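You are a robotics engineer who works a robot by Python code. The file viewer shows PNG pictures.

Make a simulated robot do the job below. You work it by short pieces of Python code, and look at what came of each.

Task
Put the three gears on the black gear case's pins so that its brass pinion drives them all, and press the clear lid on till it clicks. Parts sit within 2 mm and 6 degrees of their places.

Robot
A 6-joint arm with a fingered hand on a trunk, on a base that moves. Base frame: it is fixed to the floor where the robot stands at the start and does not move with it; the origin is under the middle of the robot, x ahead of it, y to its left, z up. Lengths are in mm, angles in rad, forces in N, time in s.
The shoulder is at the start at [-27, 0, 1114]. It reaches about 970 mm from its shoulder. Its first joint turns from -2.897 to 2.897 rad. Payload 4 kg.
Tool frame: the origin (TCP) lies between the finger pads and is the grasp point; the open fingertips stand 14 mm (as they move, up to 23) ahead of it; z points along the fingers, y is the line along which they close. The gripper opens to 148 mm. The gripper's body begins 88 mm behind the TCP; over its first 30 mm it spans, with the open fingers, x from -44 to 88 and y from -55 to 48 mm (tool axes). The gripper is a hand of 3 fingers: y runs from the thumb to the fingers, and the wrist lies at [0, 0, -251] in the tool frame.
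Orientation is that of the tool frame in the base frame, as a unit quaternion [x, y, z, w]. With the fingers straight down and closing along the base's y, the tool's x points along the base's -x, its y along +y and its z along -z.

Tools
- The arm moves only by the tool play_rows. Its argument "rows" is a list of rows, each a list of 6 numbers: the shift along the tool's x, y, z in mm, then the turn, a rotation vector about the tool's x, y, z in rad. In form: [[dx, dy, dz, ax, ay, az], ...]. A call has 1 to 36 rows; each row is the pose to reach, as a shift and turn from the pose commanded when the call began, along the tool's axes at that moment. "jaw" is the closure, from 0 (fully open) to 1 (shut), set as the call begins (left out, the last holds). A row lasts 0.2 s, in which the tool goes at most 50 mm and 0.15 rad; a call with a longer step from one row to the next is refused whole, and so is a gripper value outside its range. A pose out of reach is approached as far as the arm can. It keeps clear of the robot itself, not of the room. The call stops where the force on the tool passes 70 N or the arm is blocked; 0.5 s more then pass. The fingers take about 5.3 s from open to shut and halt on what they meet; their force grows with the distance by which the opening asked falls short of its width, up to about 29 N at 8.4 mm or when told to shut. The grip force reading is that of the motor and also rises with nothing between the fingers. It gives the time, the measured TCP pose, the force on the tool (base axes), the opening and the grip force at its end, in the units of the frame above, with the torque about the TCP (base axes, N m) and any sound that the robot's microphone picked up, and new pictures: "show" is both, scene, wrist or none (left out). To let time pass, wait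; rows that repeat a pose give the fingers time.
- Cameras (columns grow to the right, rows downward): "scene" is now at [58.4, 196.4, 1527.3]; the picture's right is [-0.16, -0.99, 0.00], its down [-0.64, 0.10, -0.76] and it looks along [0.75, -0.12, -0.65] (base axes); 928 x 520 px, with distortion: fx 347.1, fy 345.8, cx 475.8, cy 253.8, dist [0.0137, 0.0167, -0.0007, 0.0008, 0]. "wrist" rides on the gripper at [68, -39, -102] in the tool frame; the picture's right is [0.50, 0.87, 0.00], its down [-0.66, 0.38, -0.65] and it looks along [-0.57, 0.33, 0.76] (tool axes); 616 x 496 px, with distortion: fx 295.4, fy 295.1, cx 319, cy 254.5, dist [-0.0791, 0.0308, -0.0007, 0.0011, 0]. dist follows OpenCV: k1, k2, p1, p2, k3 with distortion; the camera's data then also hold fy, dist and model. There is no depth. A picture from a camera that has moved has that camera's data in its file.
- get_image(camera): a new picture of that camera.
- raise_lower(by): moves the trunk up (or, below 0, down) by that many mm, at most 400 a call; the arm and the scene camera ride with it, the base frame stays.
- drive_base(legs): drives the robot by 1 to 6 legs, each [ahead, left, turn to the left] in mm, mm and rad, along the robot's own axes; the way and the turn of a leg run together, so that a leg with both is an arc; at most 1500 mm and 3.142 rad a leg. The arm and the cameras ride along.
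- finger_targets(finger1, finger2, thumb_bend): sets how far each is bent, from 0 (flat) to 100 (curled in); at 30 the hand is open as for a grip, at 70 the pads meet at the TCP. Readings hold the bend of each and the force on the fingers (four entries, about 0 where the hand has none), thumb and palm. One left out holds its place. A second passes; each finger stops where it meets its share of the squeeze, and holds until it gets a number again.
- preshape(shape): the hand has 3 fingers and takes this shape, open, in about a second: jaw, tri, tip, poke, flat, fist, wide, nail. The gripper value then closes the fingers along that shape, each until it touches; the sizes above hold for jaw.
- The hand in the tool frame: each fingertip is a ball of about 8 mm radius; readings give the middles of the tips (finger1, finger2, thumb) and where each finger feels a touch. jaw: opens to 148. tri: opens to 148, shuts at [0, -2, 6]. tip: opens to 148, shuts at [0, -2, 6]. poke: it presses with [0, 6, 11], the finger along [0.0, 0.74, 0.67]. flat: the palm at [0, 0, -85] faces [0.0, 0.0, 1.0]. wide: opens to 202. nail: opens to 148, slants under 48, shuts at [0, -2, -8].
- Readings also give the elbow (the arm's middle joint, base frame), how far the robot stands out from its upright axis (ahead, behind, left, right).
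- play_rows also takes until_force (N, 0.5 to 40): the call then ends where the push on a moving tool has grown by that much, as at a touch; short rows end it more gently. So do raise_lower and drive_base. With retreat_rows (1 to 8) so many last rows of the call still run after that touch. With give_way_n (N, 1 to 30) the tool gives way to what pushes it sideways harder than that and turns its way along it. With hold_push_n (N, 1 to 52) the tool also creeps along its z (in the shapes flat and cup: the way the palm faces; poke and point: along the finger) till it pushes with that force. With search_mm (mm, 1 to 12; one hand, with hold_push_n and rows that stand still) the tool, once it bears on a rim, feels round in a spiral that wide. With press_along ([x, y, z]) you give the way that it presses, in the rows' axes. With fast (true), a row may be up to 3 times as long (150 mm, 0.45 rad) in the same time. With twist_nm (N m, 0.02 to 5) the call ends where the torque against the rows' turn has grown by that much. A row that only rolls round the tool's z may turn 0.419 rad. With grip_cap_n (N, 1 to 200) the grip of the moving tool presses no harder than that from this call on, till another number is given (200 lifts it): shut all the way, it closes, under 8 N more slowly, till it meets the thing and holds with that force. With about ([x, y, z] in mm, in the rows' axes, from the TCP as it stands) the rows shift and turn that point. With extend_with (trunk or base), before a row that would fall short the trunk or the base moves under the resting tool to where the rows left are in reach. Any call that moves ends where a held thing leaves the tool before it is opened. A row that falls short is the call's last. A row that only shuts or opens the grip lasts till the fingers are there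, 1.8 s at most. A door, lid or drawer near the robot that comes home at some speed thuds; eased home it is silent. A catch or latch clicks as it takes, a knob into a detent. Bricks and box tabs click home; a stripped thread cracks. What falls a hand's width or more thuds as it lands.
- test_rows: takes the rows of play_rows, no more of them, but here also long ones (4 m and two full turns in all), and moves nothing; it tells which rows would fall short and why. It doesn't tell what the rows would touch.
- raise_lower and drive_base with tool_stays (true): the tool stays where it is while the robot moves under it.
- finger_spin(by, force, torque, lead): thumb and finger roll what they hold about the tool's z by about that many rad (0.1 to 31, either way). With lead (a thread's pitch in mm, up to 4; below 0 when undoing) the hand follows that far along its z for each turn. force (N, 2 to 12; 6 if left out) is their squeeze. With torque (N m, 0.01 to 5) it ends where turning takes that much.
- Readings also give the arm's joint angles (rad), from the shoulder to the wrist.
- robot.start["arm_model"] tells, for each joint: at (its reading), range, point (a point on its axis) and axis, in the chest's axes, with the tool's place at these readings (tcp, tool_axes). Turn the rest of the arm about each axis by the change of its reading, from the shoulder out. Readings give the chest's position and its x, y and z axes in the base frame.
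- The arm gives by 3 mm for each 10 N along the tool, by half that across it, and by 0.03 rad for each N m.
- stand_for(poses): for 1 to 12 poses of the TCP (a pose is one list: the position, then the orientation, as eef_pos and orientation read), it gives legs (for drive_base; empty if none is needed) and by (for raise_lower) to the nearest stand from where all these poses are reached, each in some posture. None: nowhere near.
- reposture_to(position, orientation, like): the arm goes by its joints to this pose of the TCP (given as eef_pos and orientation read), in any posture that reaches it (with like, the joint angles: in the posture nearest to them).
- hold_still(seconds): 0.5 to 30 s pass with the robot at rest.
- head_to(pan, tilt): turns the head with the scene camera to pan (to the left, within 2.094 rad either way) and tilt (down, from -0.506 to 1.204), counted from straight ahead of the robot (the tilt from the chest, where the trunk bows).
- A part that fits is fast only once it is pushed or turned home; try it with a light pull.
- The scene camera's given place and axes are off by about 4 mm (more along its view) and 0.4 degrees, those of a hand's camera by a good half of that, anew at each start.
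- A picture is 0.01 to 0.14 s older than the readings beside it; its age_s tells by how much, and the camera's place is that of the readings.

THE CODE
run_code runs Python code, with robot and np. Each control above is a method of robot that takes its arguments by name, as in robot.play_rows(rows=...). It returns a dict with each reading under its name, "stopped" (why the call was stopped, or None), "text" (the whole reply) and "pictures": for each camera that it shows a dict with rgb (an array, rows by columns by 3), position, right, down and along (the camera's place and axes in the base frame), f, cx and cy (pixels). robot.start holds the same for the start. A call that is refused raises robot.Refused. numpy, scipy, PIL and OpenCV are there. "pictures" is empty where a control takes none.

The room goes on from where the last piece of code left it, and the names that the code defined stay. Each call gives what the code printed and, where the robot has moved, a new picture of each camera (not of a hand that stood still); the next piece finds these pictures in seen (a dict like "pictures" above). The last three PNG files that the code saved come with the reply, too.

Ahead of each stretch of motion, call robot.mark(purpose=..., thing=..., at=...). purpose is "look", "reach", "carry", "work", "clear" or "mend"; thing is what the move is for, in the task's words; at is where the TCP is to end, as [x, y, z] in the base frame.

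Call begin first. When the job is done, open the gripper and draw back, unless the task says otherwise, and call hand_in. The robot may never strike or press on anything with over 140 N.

Request:
begin()

```text
The code runs in /workdir/runs/start0.
time: 0.0
eef_pos: [344.7, 16.3, 1261.3]
orientation: [0.0, 1.0, -0.001, 0.0]
ft_force: [0.5, 0.1, 0.3]
moment: [0.03, 0.0, 0.02]
finger_gap: 148.1
grasp_force: 0.1
shape: jaw
bend: [30.0, 30.0, 30.0]
finger forces: [0.1, 0.0, 0.1, 0.0, 0.1, 0.0]
fingertips: [[70.9, 41.7, 5.1], [-71.3, 40.3, 6.1], [0.3, -81.8, 6.6]]
joint angles: [-0.052, -0.175, 0.0, 1.651, -0.007, 1.522, -1.518]
elbow: [-2.8, -2.1, 1490.0]
trunk travel left (down, up): [-265.0, 52.0]
robot x, y, heading: [0.0, 2.9, -0.0]
stands out: [428.0, 285.0, 347.0, 260.0]
chest position: [-57.4, -0.0, 1118.7]
chest axes: [[0.9898, 0.0, -0.1421], [0.0, 1.0, 0.0], [0.1421, 0.0, 0.9898]]
head pan, tilt: [-0.157, 0.703]
at 0 s; pictures: scene, wrist
```

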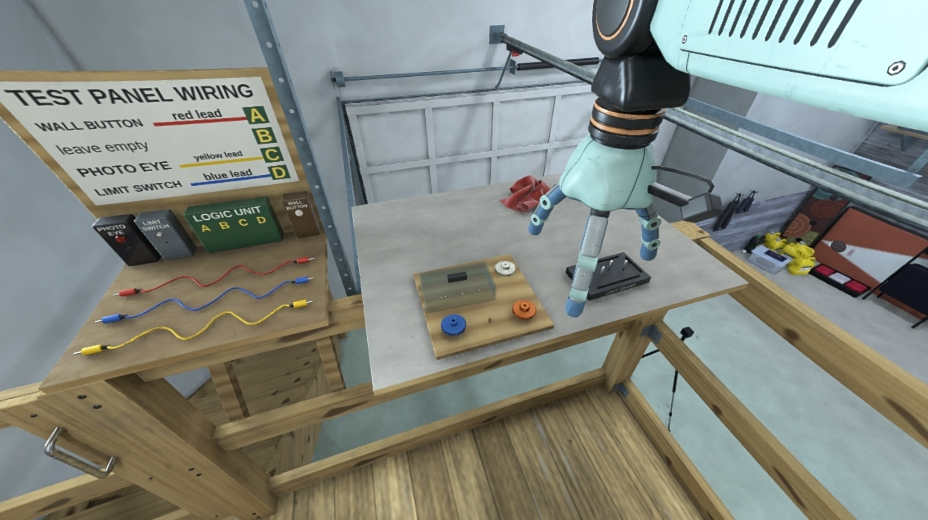

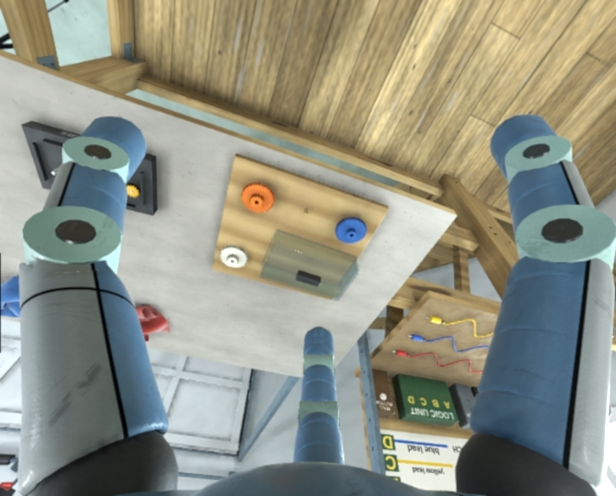

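```python
import cv2, json
from PIL import Image
S=robot.start
print(S.keys())
for k,v in S['pictures'].items():
    print(k,{a:b for a,b in v.items() if a!='rgb'})
print(S['arm_model'])
def crop(p,x0,y0,x1,y1,s,name):
    im=p['rgb'] if isinstance(p,dict) else p
    c=cv2.resize(im[y0:y1,x0:x1],None,fx=s,fy=s,interpolation=cv2.INTER_CUBIC)
    Image.fromarray(c).save(name)
crop(S['pictures']['scene'],400,230,680,370,5,'a.png')
crop(S['pictures']['wrist'],0,100,420,320,3,'b.png')
```

```text
dict_keys(['stopped', 'text', 'time', 'eef_pos', 'orientation', 'ft_force', 'moment', 'finger_gap', 'grasp_force', 'shape', 'bend', 'finger forces', 'fingertips', 'joint angles', 'elbow', 'trunk travel left (down, up)', 'robot x, y, heading', 'stands out', 'chest position', 'chest axes', 'head pan, tilt', 'pictures', 'arm_model'])
scene {'position': array([  58.4,  196.4, 1527.3]), 'right': array([-0.1569, -0.9876,  0.    ]), 'down': array([-0.6388,  0.1015, -0.7627]), 'along': array([ 0.7532, -0.1197, -0.6468]), 'f': 347.1, 'cx': 475.8, 'cy': 253.8, 'fy': 345.8, 'dist': array([ 0.0137,  0.0167, -0.0007,  0.0008,  0.    ]), 'model': 'radial', 'age_s': 0.036}
wrist {'position': array([ 277.1,  -21.6, 1361.5]), 'right': array([-4.987e-01,  8.668e-01, -2.000e-04]), 'down': array([0.6554, 0.3772, 0.6543]), 'along': array([ 0.5673,  0.3262, -0.7562]), 'f': 295.4, 'cx': 319.0, 'cy': 254.5, 'fy': 295.1, 'dist': array([-0.0791,  0.0308, -0.0007,  0.0011,  0.    ]), 'model': 'radial', 'age_s': 0.024}
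{'at': [-0.05253, -0.17506, 0.0, 1.65161, -0.0075, 1.52245, -1.51861], 'range': [[-2.86234, 2.86234], [-1.46608, 2.05949], [0.0, 0.0], [0.03491, 2.56563], [-2.86234, 2.86234], [-2.00713, 2.00713], [-3.00197, 3.00197]], 'point': [[30.0, 0.0, -167.5], [30.0, 0.0, 0.0], [10.5, -1.0, 110.6], [2.3, -1.5, 375.3], [108.7, 4.1, 423.6], [342.3, 16.4, 445.7], [352.3, 16.4, 376.4]], 'axis': [[0.0, 0.0, -1.0], [-0.0526, 0.9986, 0.0], [0.0, 0.0, 0.0], [-0.0526, 0.9986, 0.0], [0.9942, 0.0523, 0.0941], [-0.0519, 0.9986, -0.0074], [0.1423, 0.0, -0.9898]], 'slides': [False, False, False, False, False, False, False], 'tcp': [378.0, 16.5, 197.5], 'tool_axes': [[-0.9898, -0.0002, -0.1423], [-0.0002, 1.0, 0.0], [0.1423, 0.0, -0.9898]]}
at 0 s; pictures: a.png, b.png
```

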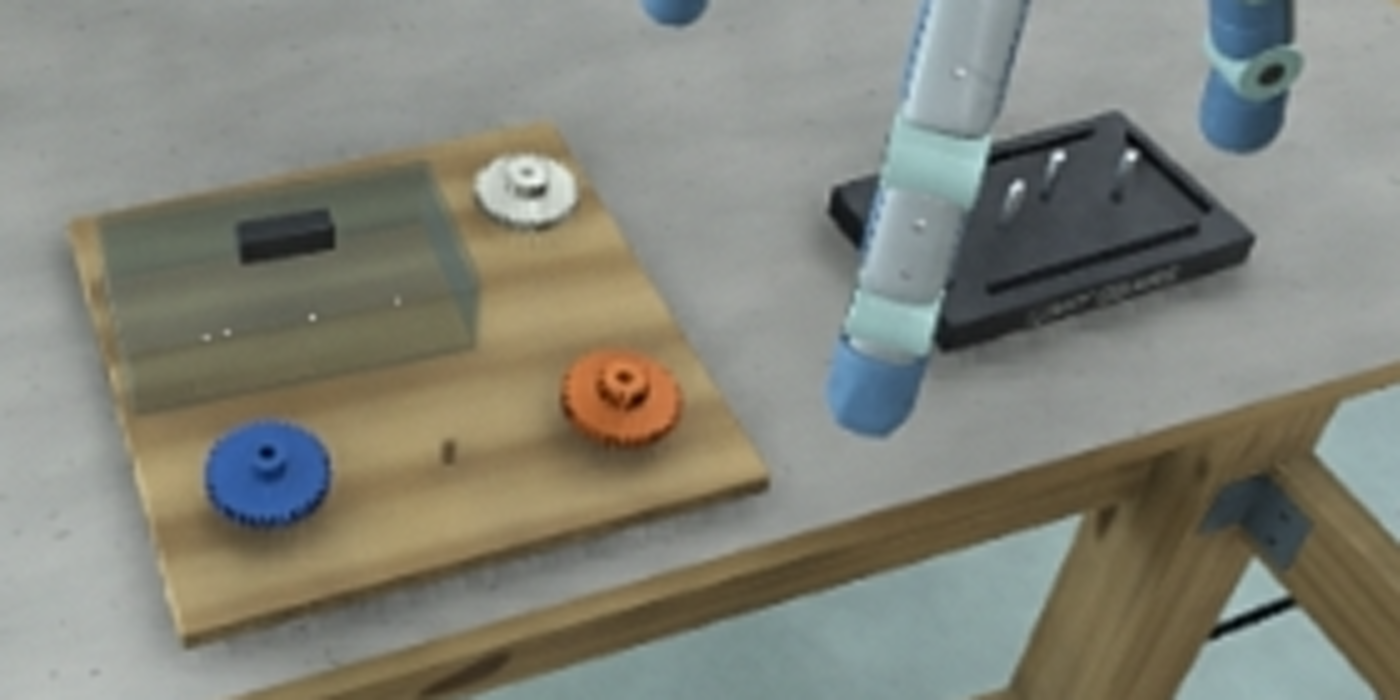

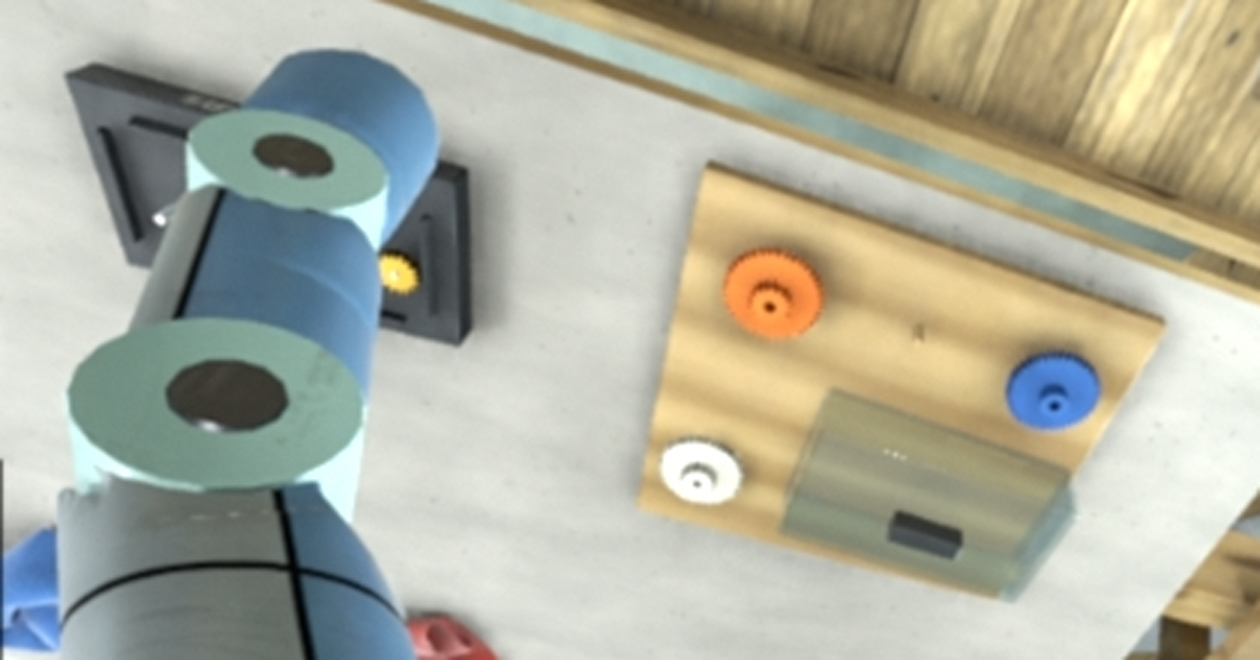

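```python
from scipy.spatial.transform import Rotation as Rot
from scipy.optimize import least_squares
np.set_printoptions(precision=2,suppress=True,linewidth=150)
def K(p): return np.array([[p['f'],0,p['cx']],[0,p.get('fy',p['f']),p['cy']],[0,0,1.]])
def Rc(p):
    M=np.array([p['right'],p['down'],p['along']]).T
    u,s,vt=np.linalg.svd(M); return u@vt
def ray(p,uv):
    n=cv2.undistortPoints(np.array([[uv]],float),K(p),np.array(p['dist']))[0,0]
    d=Rc(p)@np.array([n[0],n[1],1.]); return np.array(p['position'],float),d/np.linalg.norm(d)
def proj(p,X):
    X=np.atleast_2d(np.array(X,float)); Xc=(X-p['position'])@Rc(p)
    return cv2.projectPoints(Xc,np.zeros(3),np.zeros(3),K(p),np.array(p['dist']))[0][:,0,:]
def onz(p,uv,z):
    o,d=ray(p,uv); return o+d*(z-o[2])/d[2]
def tri(obs):
    A=np.zeros((3,3));b=np.zeros(3)
    for p,uv in obs:
        o,d=ray(p,uv);M=np.eye(3)-np.outer(d,d);A+=M;b+=M@o
    X=np.linalg.solve(A,b)
    return X,[ (proj(p,X)[0]-uv).round(1) for p,uv in obs]
def un(x,y,x0,y0,s): return (x0+(x+.5)/s-.5,y0+(y+.5)/s-.5)
s0=S['pictures']['scene'];w0=S['pictures']['wrist']
pairs={'orange top':((624,378),(769,306)),'blue top':((267,453),(1054,405)),'white top':((527,173),(697,483)),
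'board near right':((768,478),(709,164)),'board near left':((186,637),(1165,322)),'board far right':((551,120),(639,503)),
'case near right top':((1254,236),(68,76)),'pin3':((1131,156),(160,217)),'handle':((285,222),(924,540)),'case far left top':((832,188),(462,344))}
for k,(a,b) in pairs.items():
    print(k,tri([(s0,un(*a,400,230,5)),(w0,un(*b,0,100,3))]))
```

```text
orange top (array([538.53,  12.58, 952.41]), [array([0.2, 0.4]), array([-0. ,  0.6])])
blue top (array([506.77, 171.43, 971.16]), [array([0.2, 0.4]), array([-0.1,  0.5])])
white top (array([689.  ,  21.8 , 941.75]), [array([-0. , -0.1]), array([ 0. , -0.1])])
board near right (array([494.38, -42.92, 925.88]), [array([0.9, 0.9]), array([0.3, 1.8])])
board near left (array([448.17, 210.22, 937.22]), [array([0.4, 0.8]), array([-0.1,  1.1])])
board far right (array([744.87,  -5.15, 925.16]), [array([0.1, 0.3]), array([-0.1,  0.4])])
case near right top (array([ 631.24, -358.87,  892.7 ]), [array([1.6, 0.6]), array([2.4, 2.5])])
pin3 (array([ 683.86, -310.49,  909.27]), [array([0.6, 0.5]), array([0.4, 1.2])])
handle (array([617.62, 150.51, 992.04]), [array([0.1, 0.5]), array([-0.1,  0.7])])
case far left top (array([ 677.66, -139.06,  917.36]), [array([0.1, 0.2]), array([-0. ,  0.4])])
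at 0 s; pictures: none, as the robot has not moved
```

```python
LOG=[]
cur=dict(S)
def keep(r,tag):
    global cur
    cur=r
    LOG.append((tag,r)); return r
keep(S,'start')
def Rdown(az):
    # fingers straight down, tool y along azimuth az (deg)
    a=np.radians(az); y=np.array([np.cos(a),np.sin(a),0]); z=np.array([0,0,-1.]); x=np.cross(y,z)
    return Rot.from_matrix(np.array([x,y,z]).T)
def pose(r=None):
    r=r or cur
    return np.array(r['eef_pos'],float),Rot.from_quat(r['orientation'])
def mkrows(pts,R1,step=35,astep=0.11,base=None,nmin=2):
    p0,R0=base or pose()
    P=np.vstack([p0]+[np.array(p,float) for p in pts])
    # dense polyline, corners rounded
    if len(P)>2:
        for _ in range(4):
            Q=[P[0]]
            for i in range(len(P)-1):
                if i>0: Q.append(.75*P[i]+.25*P[i+1])
                if i<len(P)-2: Q.append(.25*P[i]+.75*P[i+1])
            Q.append(P[-1]); P=np.array(Q)
    L=np.r_[0,np.cumsum(np.linalg.norm(np.diff(P,axis=0),axis=1))]
    rv=(R0.inv()*R1).as_rotvec()
    n=int(max(nmin,np.ceil(1.5*max(L[-1]/step,np.linalg.norm(rv)/astep))))
    n=min(n,36)
    rows=[]
    for i in range(1,n+1):
        t=i/n; s=3*t*t-2*t**3
        p=np.array([np.interp(s*L[-1],L,P[:,k]) for k in range(3)])
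        rows.append([float(v) for v in np.r_[R0.inv().apply(p-p0),rv*s]])
    return rows
def brief(r):
    for k in ['stopped','time','eef_pos','orientation','ft_force','moment','finger_gap','grasp_force','bend','finger forces','fingertips','joint angles']:
        print(k,r.get(k))
def go(pts,R1,tag,step=35,astep=0.11,base=None,nmin=2,**kw):
    rows=mkrows(pts,R1,step,astep,base,nmin)
    kw.setdefault('show','both')
    r=robot.play_rows(rows=rows,**kw); keep(r,tag); return r
print(robot.test_rows(rows=mkrows([(689,22,945)],Rdown(10)))['text'])
print(robot.test_rows(rows=mkrows([(680,-310,930)],Rdown(10)))['text'])
robot.mark(purpose='reach',thing='white gear',at=[689,22,945])
r=go([(470,18,1150)],Rdown(50),'way1')
print(r['text'])
for k,v in r['pictures'].items(): print(k,{a:b for a,b in v.items() if a!='rgb'})
```

```text
every row is in reach
fingertips at the last pose, as now bent (base frame): [[718.0, 100.0, 938.0], [742.0, -40.0, 938.0], [609.0, 9.0, 938.0]]
would fall short: row 20, 21, 22, 23, 24, 25 (row 20: the arm is stretched; short by 15.0 mm and 0.035 rad; no clear posture reaches the last pose from here; it does with the base 200.0 mm ahead and 0.0 to the left; it does with the tool turned by [0.087, -0.524, 0.0] rad about the base axes; with extend_with the robot looks for a place from which the rows are in reach)
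fingertips at the last pose, as now bent (base frame): [[709.0, -232.0, 923.0], [733.0, -372.0, 922.0], [600.0, -323.0, 922.0]]
time: 2.4
eef_pos: [471.1, 18.0, 1147.5]
orientation: [0.341, 0.94, 0.002, -0.002]
ft_force: [-0.5, -0.2, -0.6]
moment: [0.0, 0.0, -0.02]
finger_gap: 148.1
grasp_force: 0.0
shape: jaw
bend: [30.0, 30.0, 30.0]
finger forces: [0.0, 0.1, 0.1, 0.0, 0.0, 0.0]
fingertips: [[70.9, 41.7, 5.1], [-71.3, 40.3, 6.1], [0.3, -81.8, 6.6]]
joint angles: [-0.038, 0.185, 0.0, 1.52, 0.0, 1.297, -0.836]
elbow: [131.7, 2.2, 1456.9]
joints allow a turn about the tool's z of: [3.84, -2.094]
trunk travel left (down, up): [-265.0, 52.0]
robot x, y, heading: [0.0, 2.9, -0.0]
stands out: [562.0, 285.0, 347.0, 260.0]
chest position: [-57.3, -0.0, 1118.7]
chest axes: [[0.9898, 0.0, -0.1422], [0.0, 1.0, 0.0], [0.1422, 0.0, 0.9898]]
head pan, tilt: [-0.157, 0.703]
scene {'position': array([  58.5,  196.4, 1527.3]), 'right': array([-0.16, -0.99,  0.  ]), 'down': array([-0.64,  0.1 , -0.76]), 'along': array([ 0.75, -0.12, -0.65]), 'f': 347.1, 'cx': 475.8, 'cy': 253.8, 'fy': 345.8, 'dist': array([ 0.01,  0.02, -0.  ,  0.  ,  0.  ]), 'model': 'radial', 'age_s': 0.032}
wrist {'position': array([ 392.3,   32.7, 1250.4]), 'right': array([0.17, 0.99, 0.  ]), 'down': array([ 0.75, -0.13,  0.65]), 'along': array([ 0.64, -0.11, -0.76]), 'f': 295.4, 'cx': 319.0, 'cy': 254.5, 'fy': 295.1, 'dist': array([-0.08,  0.03, -0.  ,  0.  ,  0.  ]), 'model': 'radial', 'age_s': 0.02}
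at 2 s; pictures: scene, wrist
```

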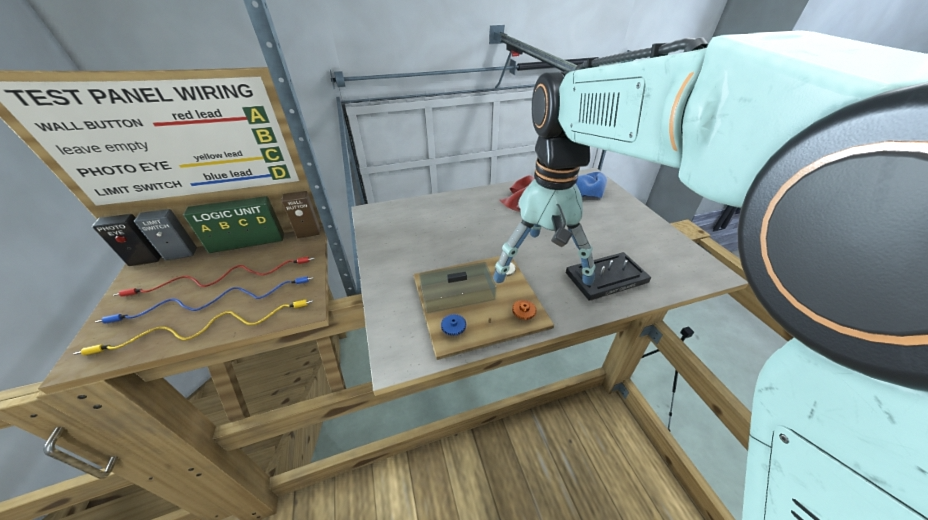

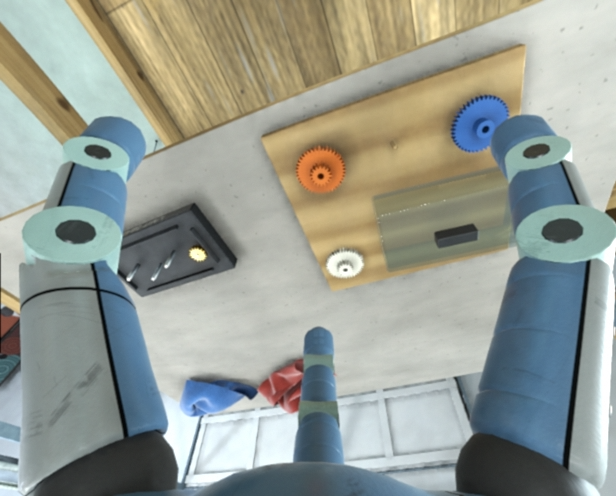

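```python
s1=r['pictures']['scene'];w1=r['pictures']['wrist']
crop(w1,110,195,250,305,9,'a.png')
crop(w1,250,30,540,300,4,'b.png')
crop(s1,555,240,665,310,11,'c.png')
q=[float(v) for v in Rdown(10).as_quat()]
ps=[[689,22,935],[690,-320,915],[690,-320,1010],[505,172,950],[505,172,1030],[538,12,940],[618,150,980],[660,-250,940]]
print(robot.stand_for(poses=[p+q for p in ps]))
```

```text
{'stopped': None, 'text': 'legs: [[225.0, -75.0, 0.0]]\nby: 0.0', 'legs': [[225.0, -75.0, 0.0]], 'by': 0.0, 'pictures': {}}
at 2 s; pictures: scene, wrist, a.png, b.png, c.png
```

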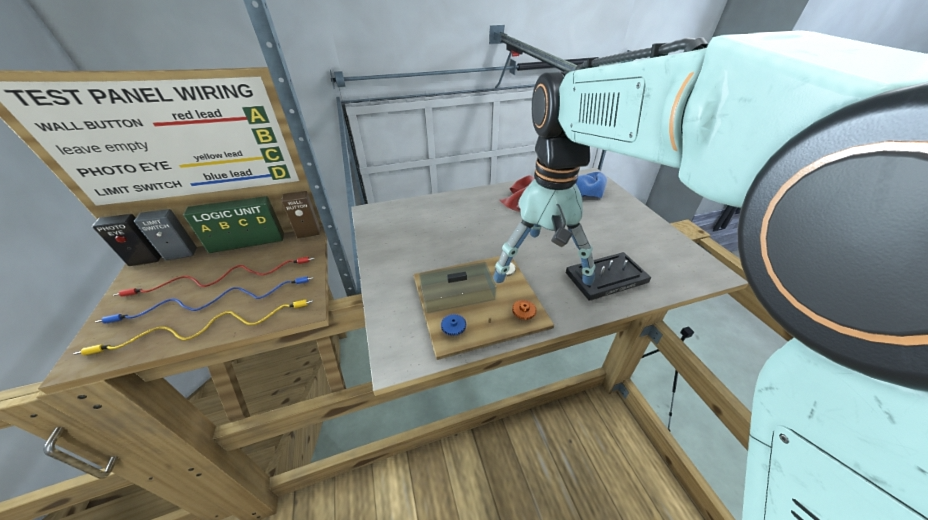

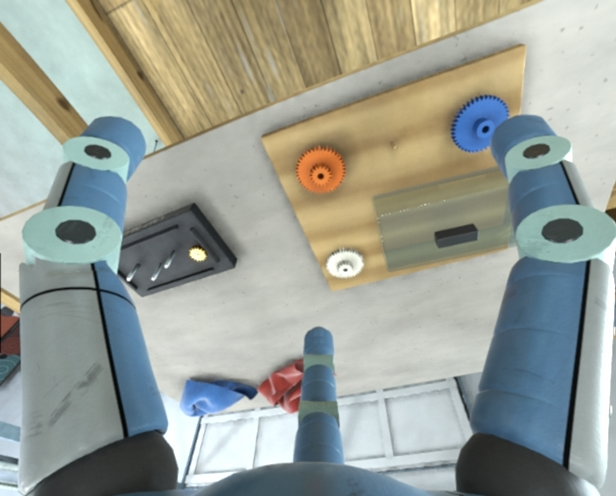

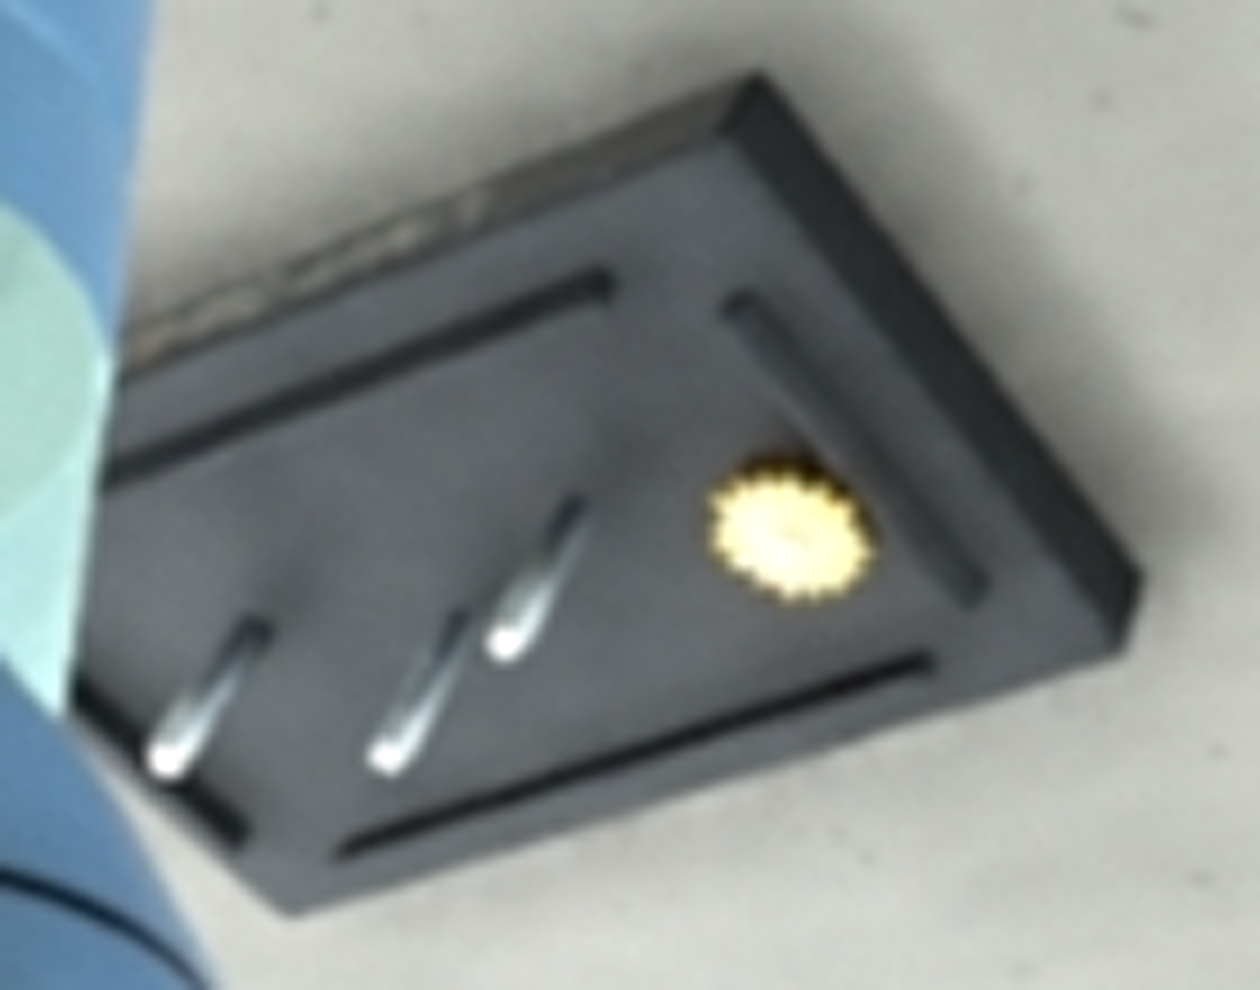

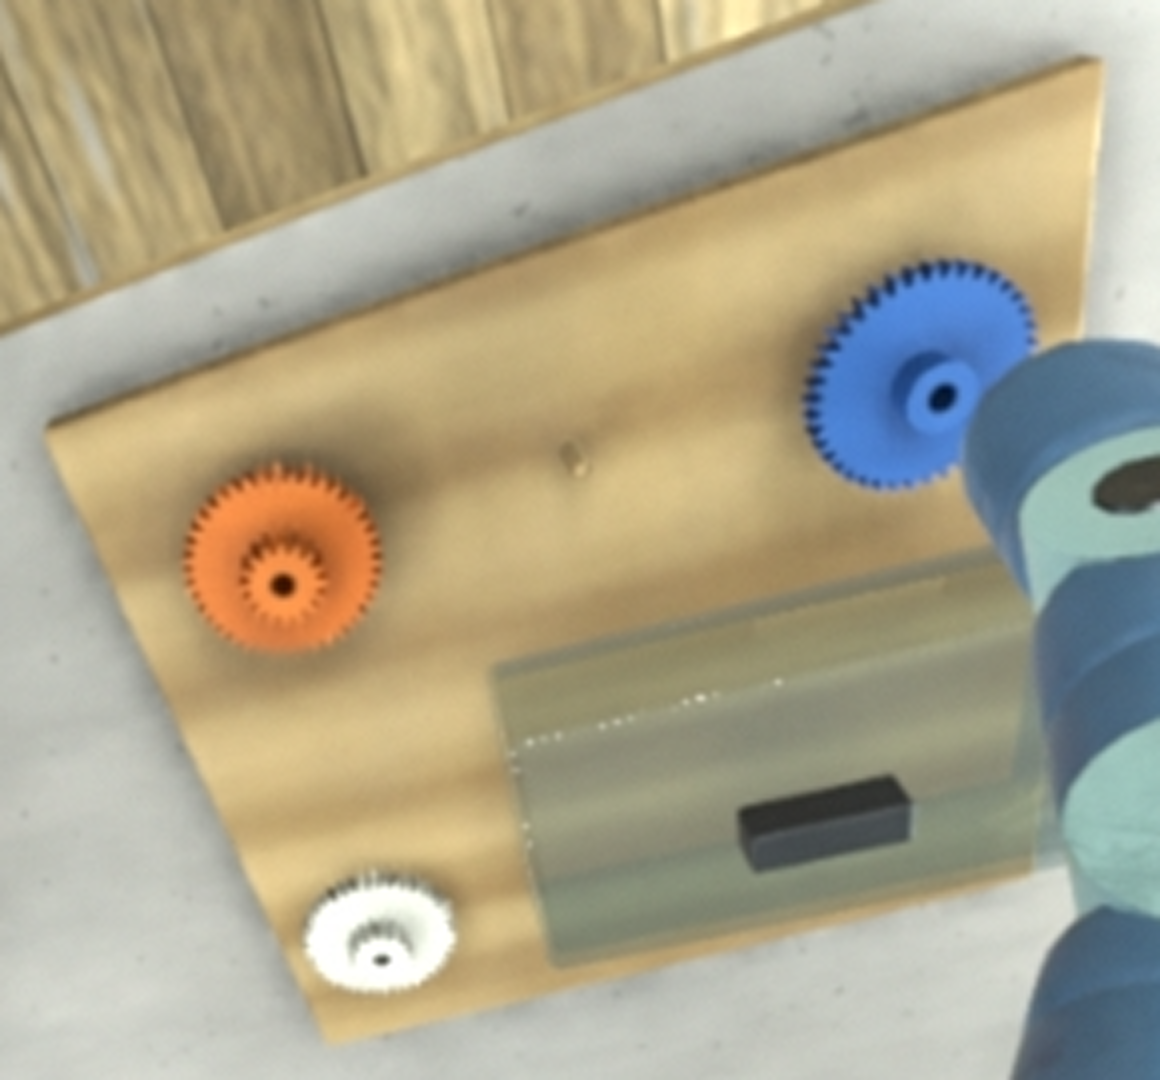

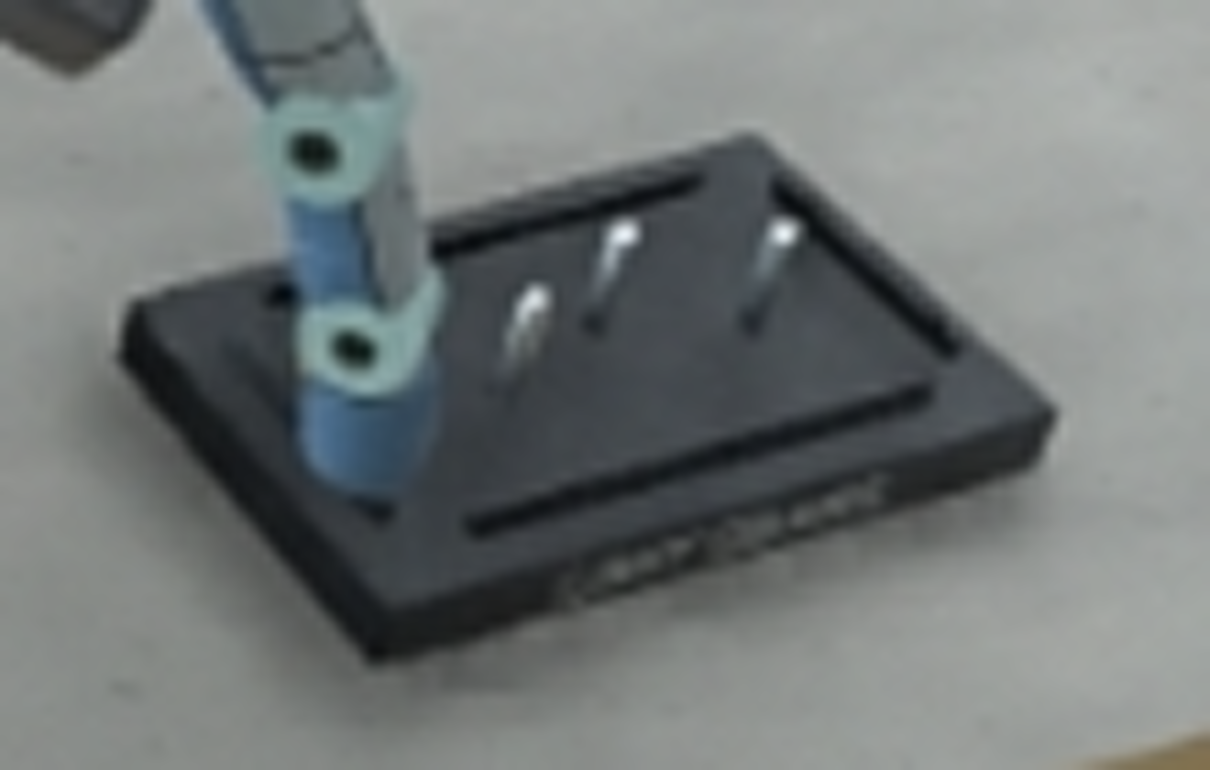

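```python
A=lambda x,y:un(x,y,110,195,9); B=lambda x,y:un(x,y,250,30,4); C=lambda x,y:un(x,y,555,240,11)
S0=lambda x,y:un(x,y,400,230,5); W0=lambda x,y:un(x,y,0,100,3)
obs={'orange':[(s0,S0(624,378)),(w0,W0(769,306)),(w1,B(283,585))],
'blue':[(s0,S0(267,453)),(w0,W0(1054,405)),(w1,B(942,397))],
'white':[(s0,S0(527,173)),(w0,W0(697,483)),(w1,B(382,960))],
'bnr':[(s0,S0(768,478)),(w0,W0(709,166)),(w1,B(47,430))],
'bnl':[(s0,S0(186,637)),(w0,W0(1165,324)),(w1,B(1101,63))],
'bfr':[(s0,S0(551,120)),(w0,W0(639,503)),(w1,B(330,1045))],
'pin1':[(s1,C(537,297)),(w1,A(504,643))],'pin2':[(s1,C(625,233)),(w1,A(385,756))],'pin3':[(s1,C(784,232)),(w1,A(166,760)),(w0,W0(160,217))],
'cnl':[(s1,C(385,615)),(w1,A(722,135))],'cfl':[(s1,C(135,303)),(w1,A(1120,652)),(w0,W0(462,344))],'cfr':[(s1,C(752,130)),(w1,A(292,918))],
'cnl_b':[(s1,C(375,665)),(w1,A(760,68))],
'pinion':[(w0,W0(398,274)),(w1,A(792,537))]}
for k,o in obs.items(): print(k,tri(o))
print('table edge',[onz(s0,uv,915) for uv in [(375,392),(560,335),(746,284)]])
print('toe board',[onz(s0,uv,0) for uv in [(275,498),(440,440),(606,385),(690,500),(280,518)]])
print('left table',[onz(s0,uv,915) for uv in [(328,325),(40,388)]])
```

```text
orange (array([534.06,  12.46, 956.88]), [array([1. , 0.6]), array([ 0.5, -0.1]), array([1.5, 1.7])])
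blue (array([503.8 , 170.88, 974.11]), [array([0.5, 0.5]), array([0.8, 0.2]), array([-0.4,  1.8])])
white (array([689.31,  21.44, 941.38]), [array([ 0.1, -0.1]), array([-0.2, -0.2]), array([0.5, 0. ])])
bnr (array([489.06, -42.23, 934.19]), [array([2. , 0.5]), array([0.7, 0.6]), array([2.6, 1.1])])
bnl (array([446.58, 209.88, 940.32]), [array([0.6, 0.6]), array([0.7, 0.6]), array([-0.7,  1.4])])
bfr (array([745.77,  -5.44, 925.47]), [array([ 0.1, -0. ]), array([-0.4,  0.7]), array([ 0.2, -1.1])])
pin1 (array([ 586.55, -179.73, 1000.86]), [array([ 0.7, -1.3]), array([ 1.5, -2.4])])
pin2 (array([ 598.89, -203.06, 1004.92]), [array([ 0.5, -1.4]), array([ 1.2, -2.7])])
pin3 (array([ 617.54, -260.9 ,  980.23]), [array([ 2.9, -1.2]), array([ 2. , -1.2]), array([3.7, 1.2])])
cnl (array([ 545.06, -142.18,  955.35]), [array([ 1.8, -1.1]), array([ 3.6, -1.9])])
cfl (array([ 656.93, -133.09,  939.58]), [array([ 1.5, -0.4]), array([ 2.4, -0.7]), array([0.1, 0.1])])
cfr (array([ 653.41, -265.41,  978.41]), [array([ 0.2, -1. ]), array([ 0.4, -1.7])])
cnl_b (array([ 545.28, -143.2 ,  938.94]), [array([ 1.6, -0.8]), array([ 3. , -1.3])])
pinion (array([ 610.96, -166.18,  958.91]), [array([ 0., -0.]), array([-0.,  0.])])
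table edge [array([408.82, 329.6 , 915.  ]), array([477.76, -52.  , 915.  ]), array([ 554.74, -549.11,  915.  ])]
toe board [array([577.76, 861.06,   0.  ]), array([675.94, 249.  ,   0.  ]), array([ 799.3 , -538.27,    0.  ]), array([ 335.95, -638.5 ,    0.  ]), array([512.84, 826.05,   0.  ])]
left table [array([583.16, 440.76, 915.  ]), array([523.77, 916.31, 915.  ])]
at 2 s; pictures: none, as the robot has not moved
```

```python
robot.mark(purpose='reach',thing='white gear',at=[680,22,955])
r=keep(robot.drive_base(legs=[[160,-60,0]]),'drive')
print(r['text'])
s2=r['pictures']['scene']
g=robot.get_image(camera='wrist'); print(g.keys()); w2=g['pictures']['wrist']
print({a:b for a,b in w2.items() if a!='rgb'})
```

```text
time: 4.2
eef_pos: [631.4, -41.1, 1147.5]
orientation: [0.341, 0.94, 0.003, -0.002]
ft_force: [0.5, -0.9, 0.6]
moment: [0.01, 0.02, 0.0]
finger_gap: 148.1
grasp_force: 0.0
shape: jaw
bend: [30.0, 30.0, 30.0]
finger forces: [0.0, 0.1, 0.0, 0.0, 0.0, 0.0]
fingertips: [[70.9, 41.7, 5.1], [-71.3, 40.3, 6.1], [0.3, -81.8, 6.6]]
joint angles: [-0.038, 0.183, 0.0, 1.522, 0.0, 1.295, -0.838]
elbow: [288.2, -57.0, 1458.6]
trunk travel left (down, up): [-265.0, 52.0]
robot x, y, heading: [159.3, -59.2, 0.006]
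stands out: [562.0, 284.0, 347.0, 260.0]
chest position: [104.3, -59.4, 1118.4]
chest axes: [[0.9898, 0.0, -0.1426], [0.0, 1.0, 0.0002], [0.1426, -0.0002, 0.9898]]
head pan, tilt: [-0.157, 0.703]
dict_keys(['stopped', 'text', 'taken', 'pictures'])
{'position': array([ 553.3,  -26.7, 1250. ]), 'right': array([0.17, 0.99, 0.01]), 'down': array([ 0.75, -0.13,  0.65]), 'along': array([ 0.64, -0.11, -0.76]), 'f': 295.4, 'cx': 319.0, 'cy': 254.5, 'fy': 295.1, 'dist': array([-0.08,  0.03, -0.  ,  0.  ,  0.  ]), 'model': 'radial', 'age_s': 0.037}
at 4 s; pictures: scene, wrist
```

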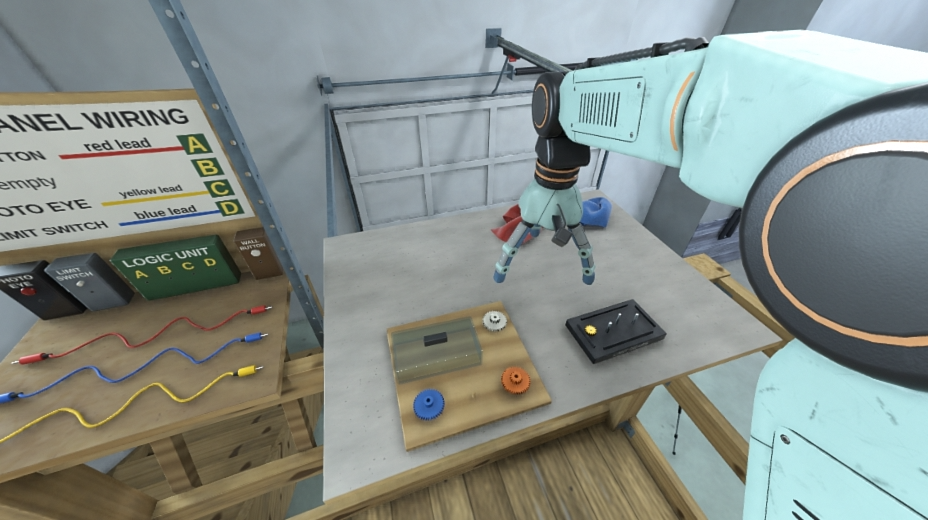

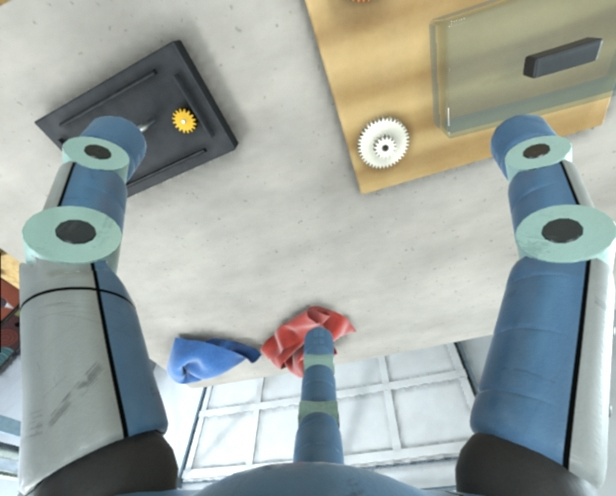

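```python
crop(w2,25,30,250,205,6,'a.png')
crop(w2,340,0,616,205,5,'b.png')
crop(s2,380,290,680,460,5,'c.png')
print(robot.test_rows(rows=mkrows([(680,-310,1030)],Rdown(10)))['text'])
print(robot.test_rows(rows=mkrows([(500,172,960)],Rdown(10)))['text'])
```

```text
every row is in reach
fingertips at the last pose, as now bent (base frame): [[708.0, -233.0, 1026.0], [733.0, -373.0, 1026.0], [599.0, -324.0, 1026.0]]
every row is in reach
fingertips at the last pose, as now bent (base frame): [[527.0, 249.0, 955.0], [552.0, 109.0, 955.0], [418.0, 157.0, 955.0]]
at 4 s; pictures: scene, wrist, a.png, b.png, c.png
```

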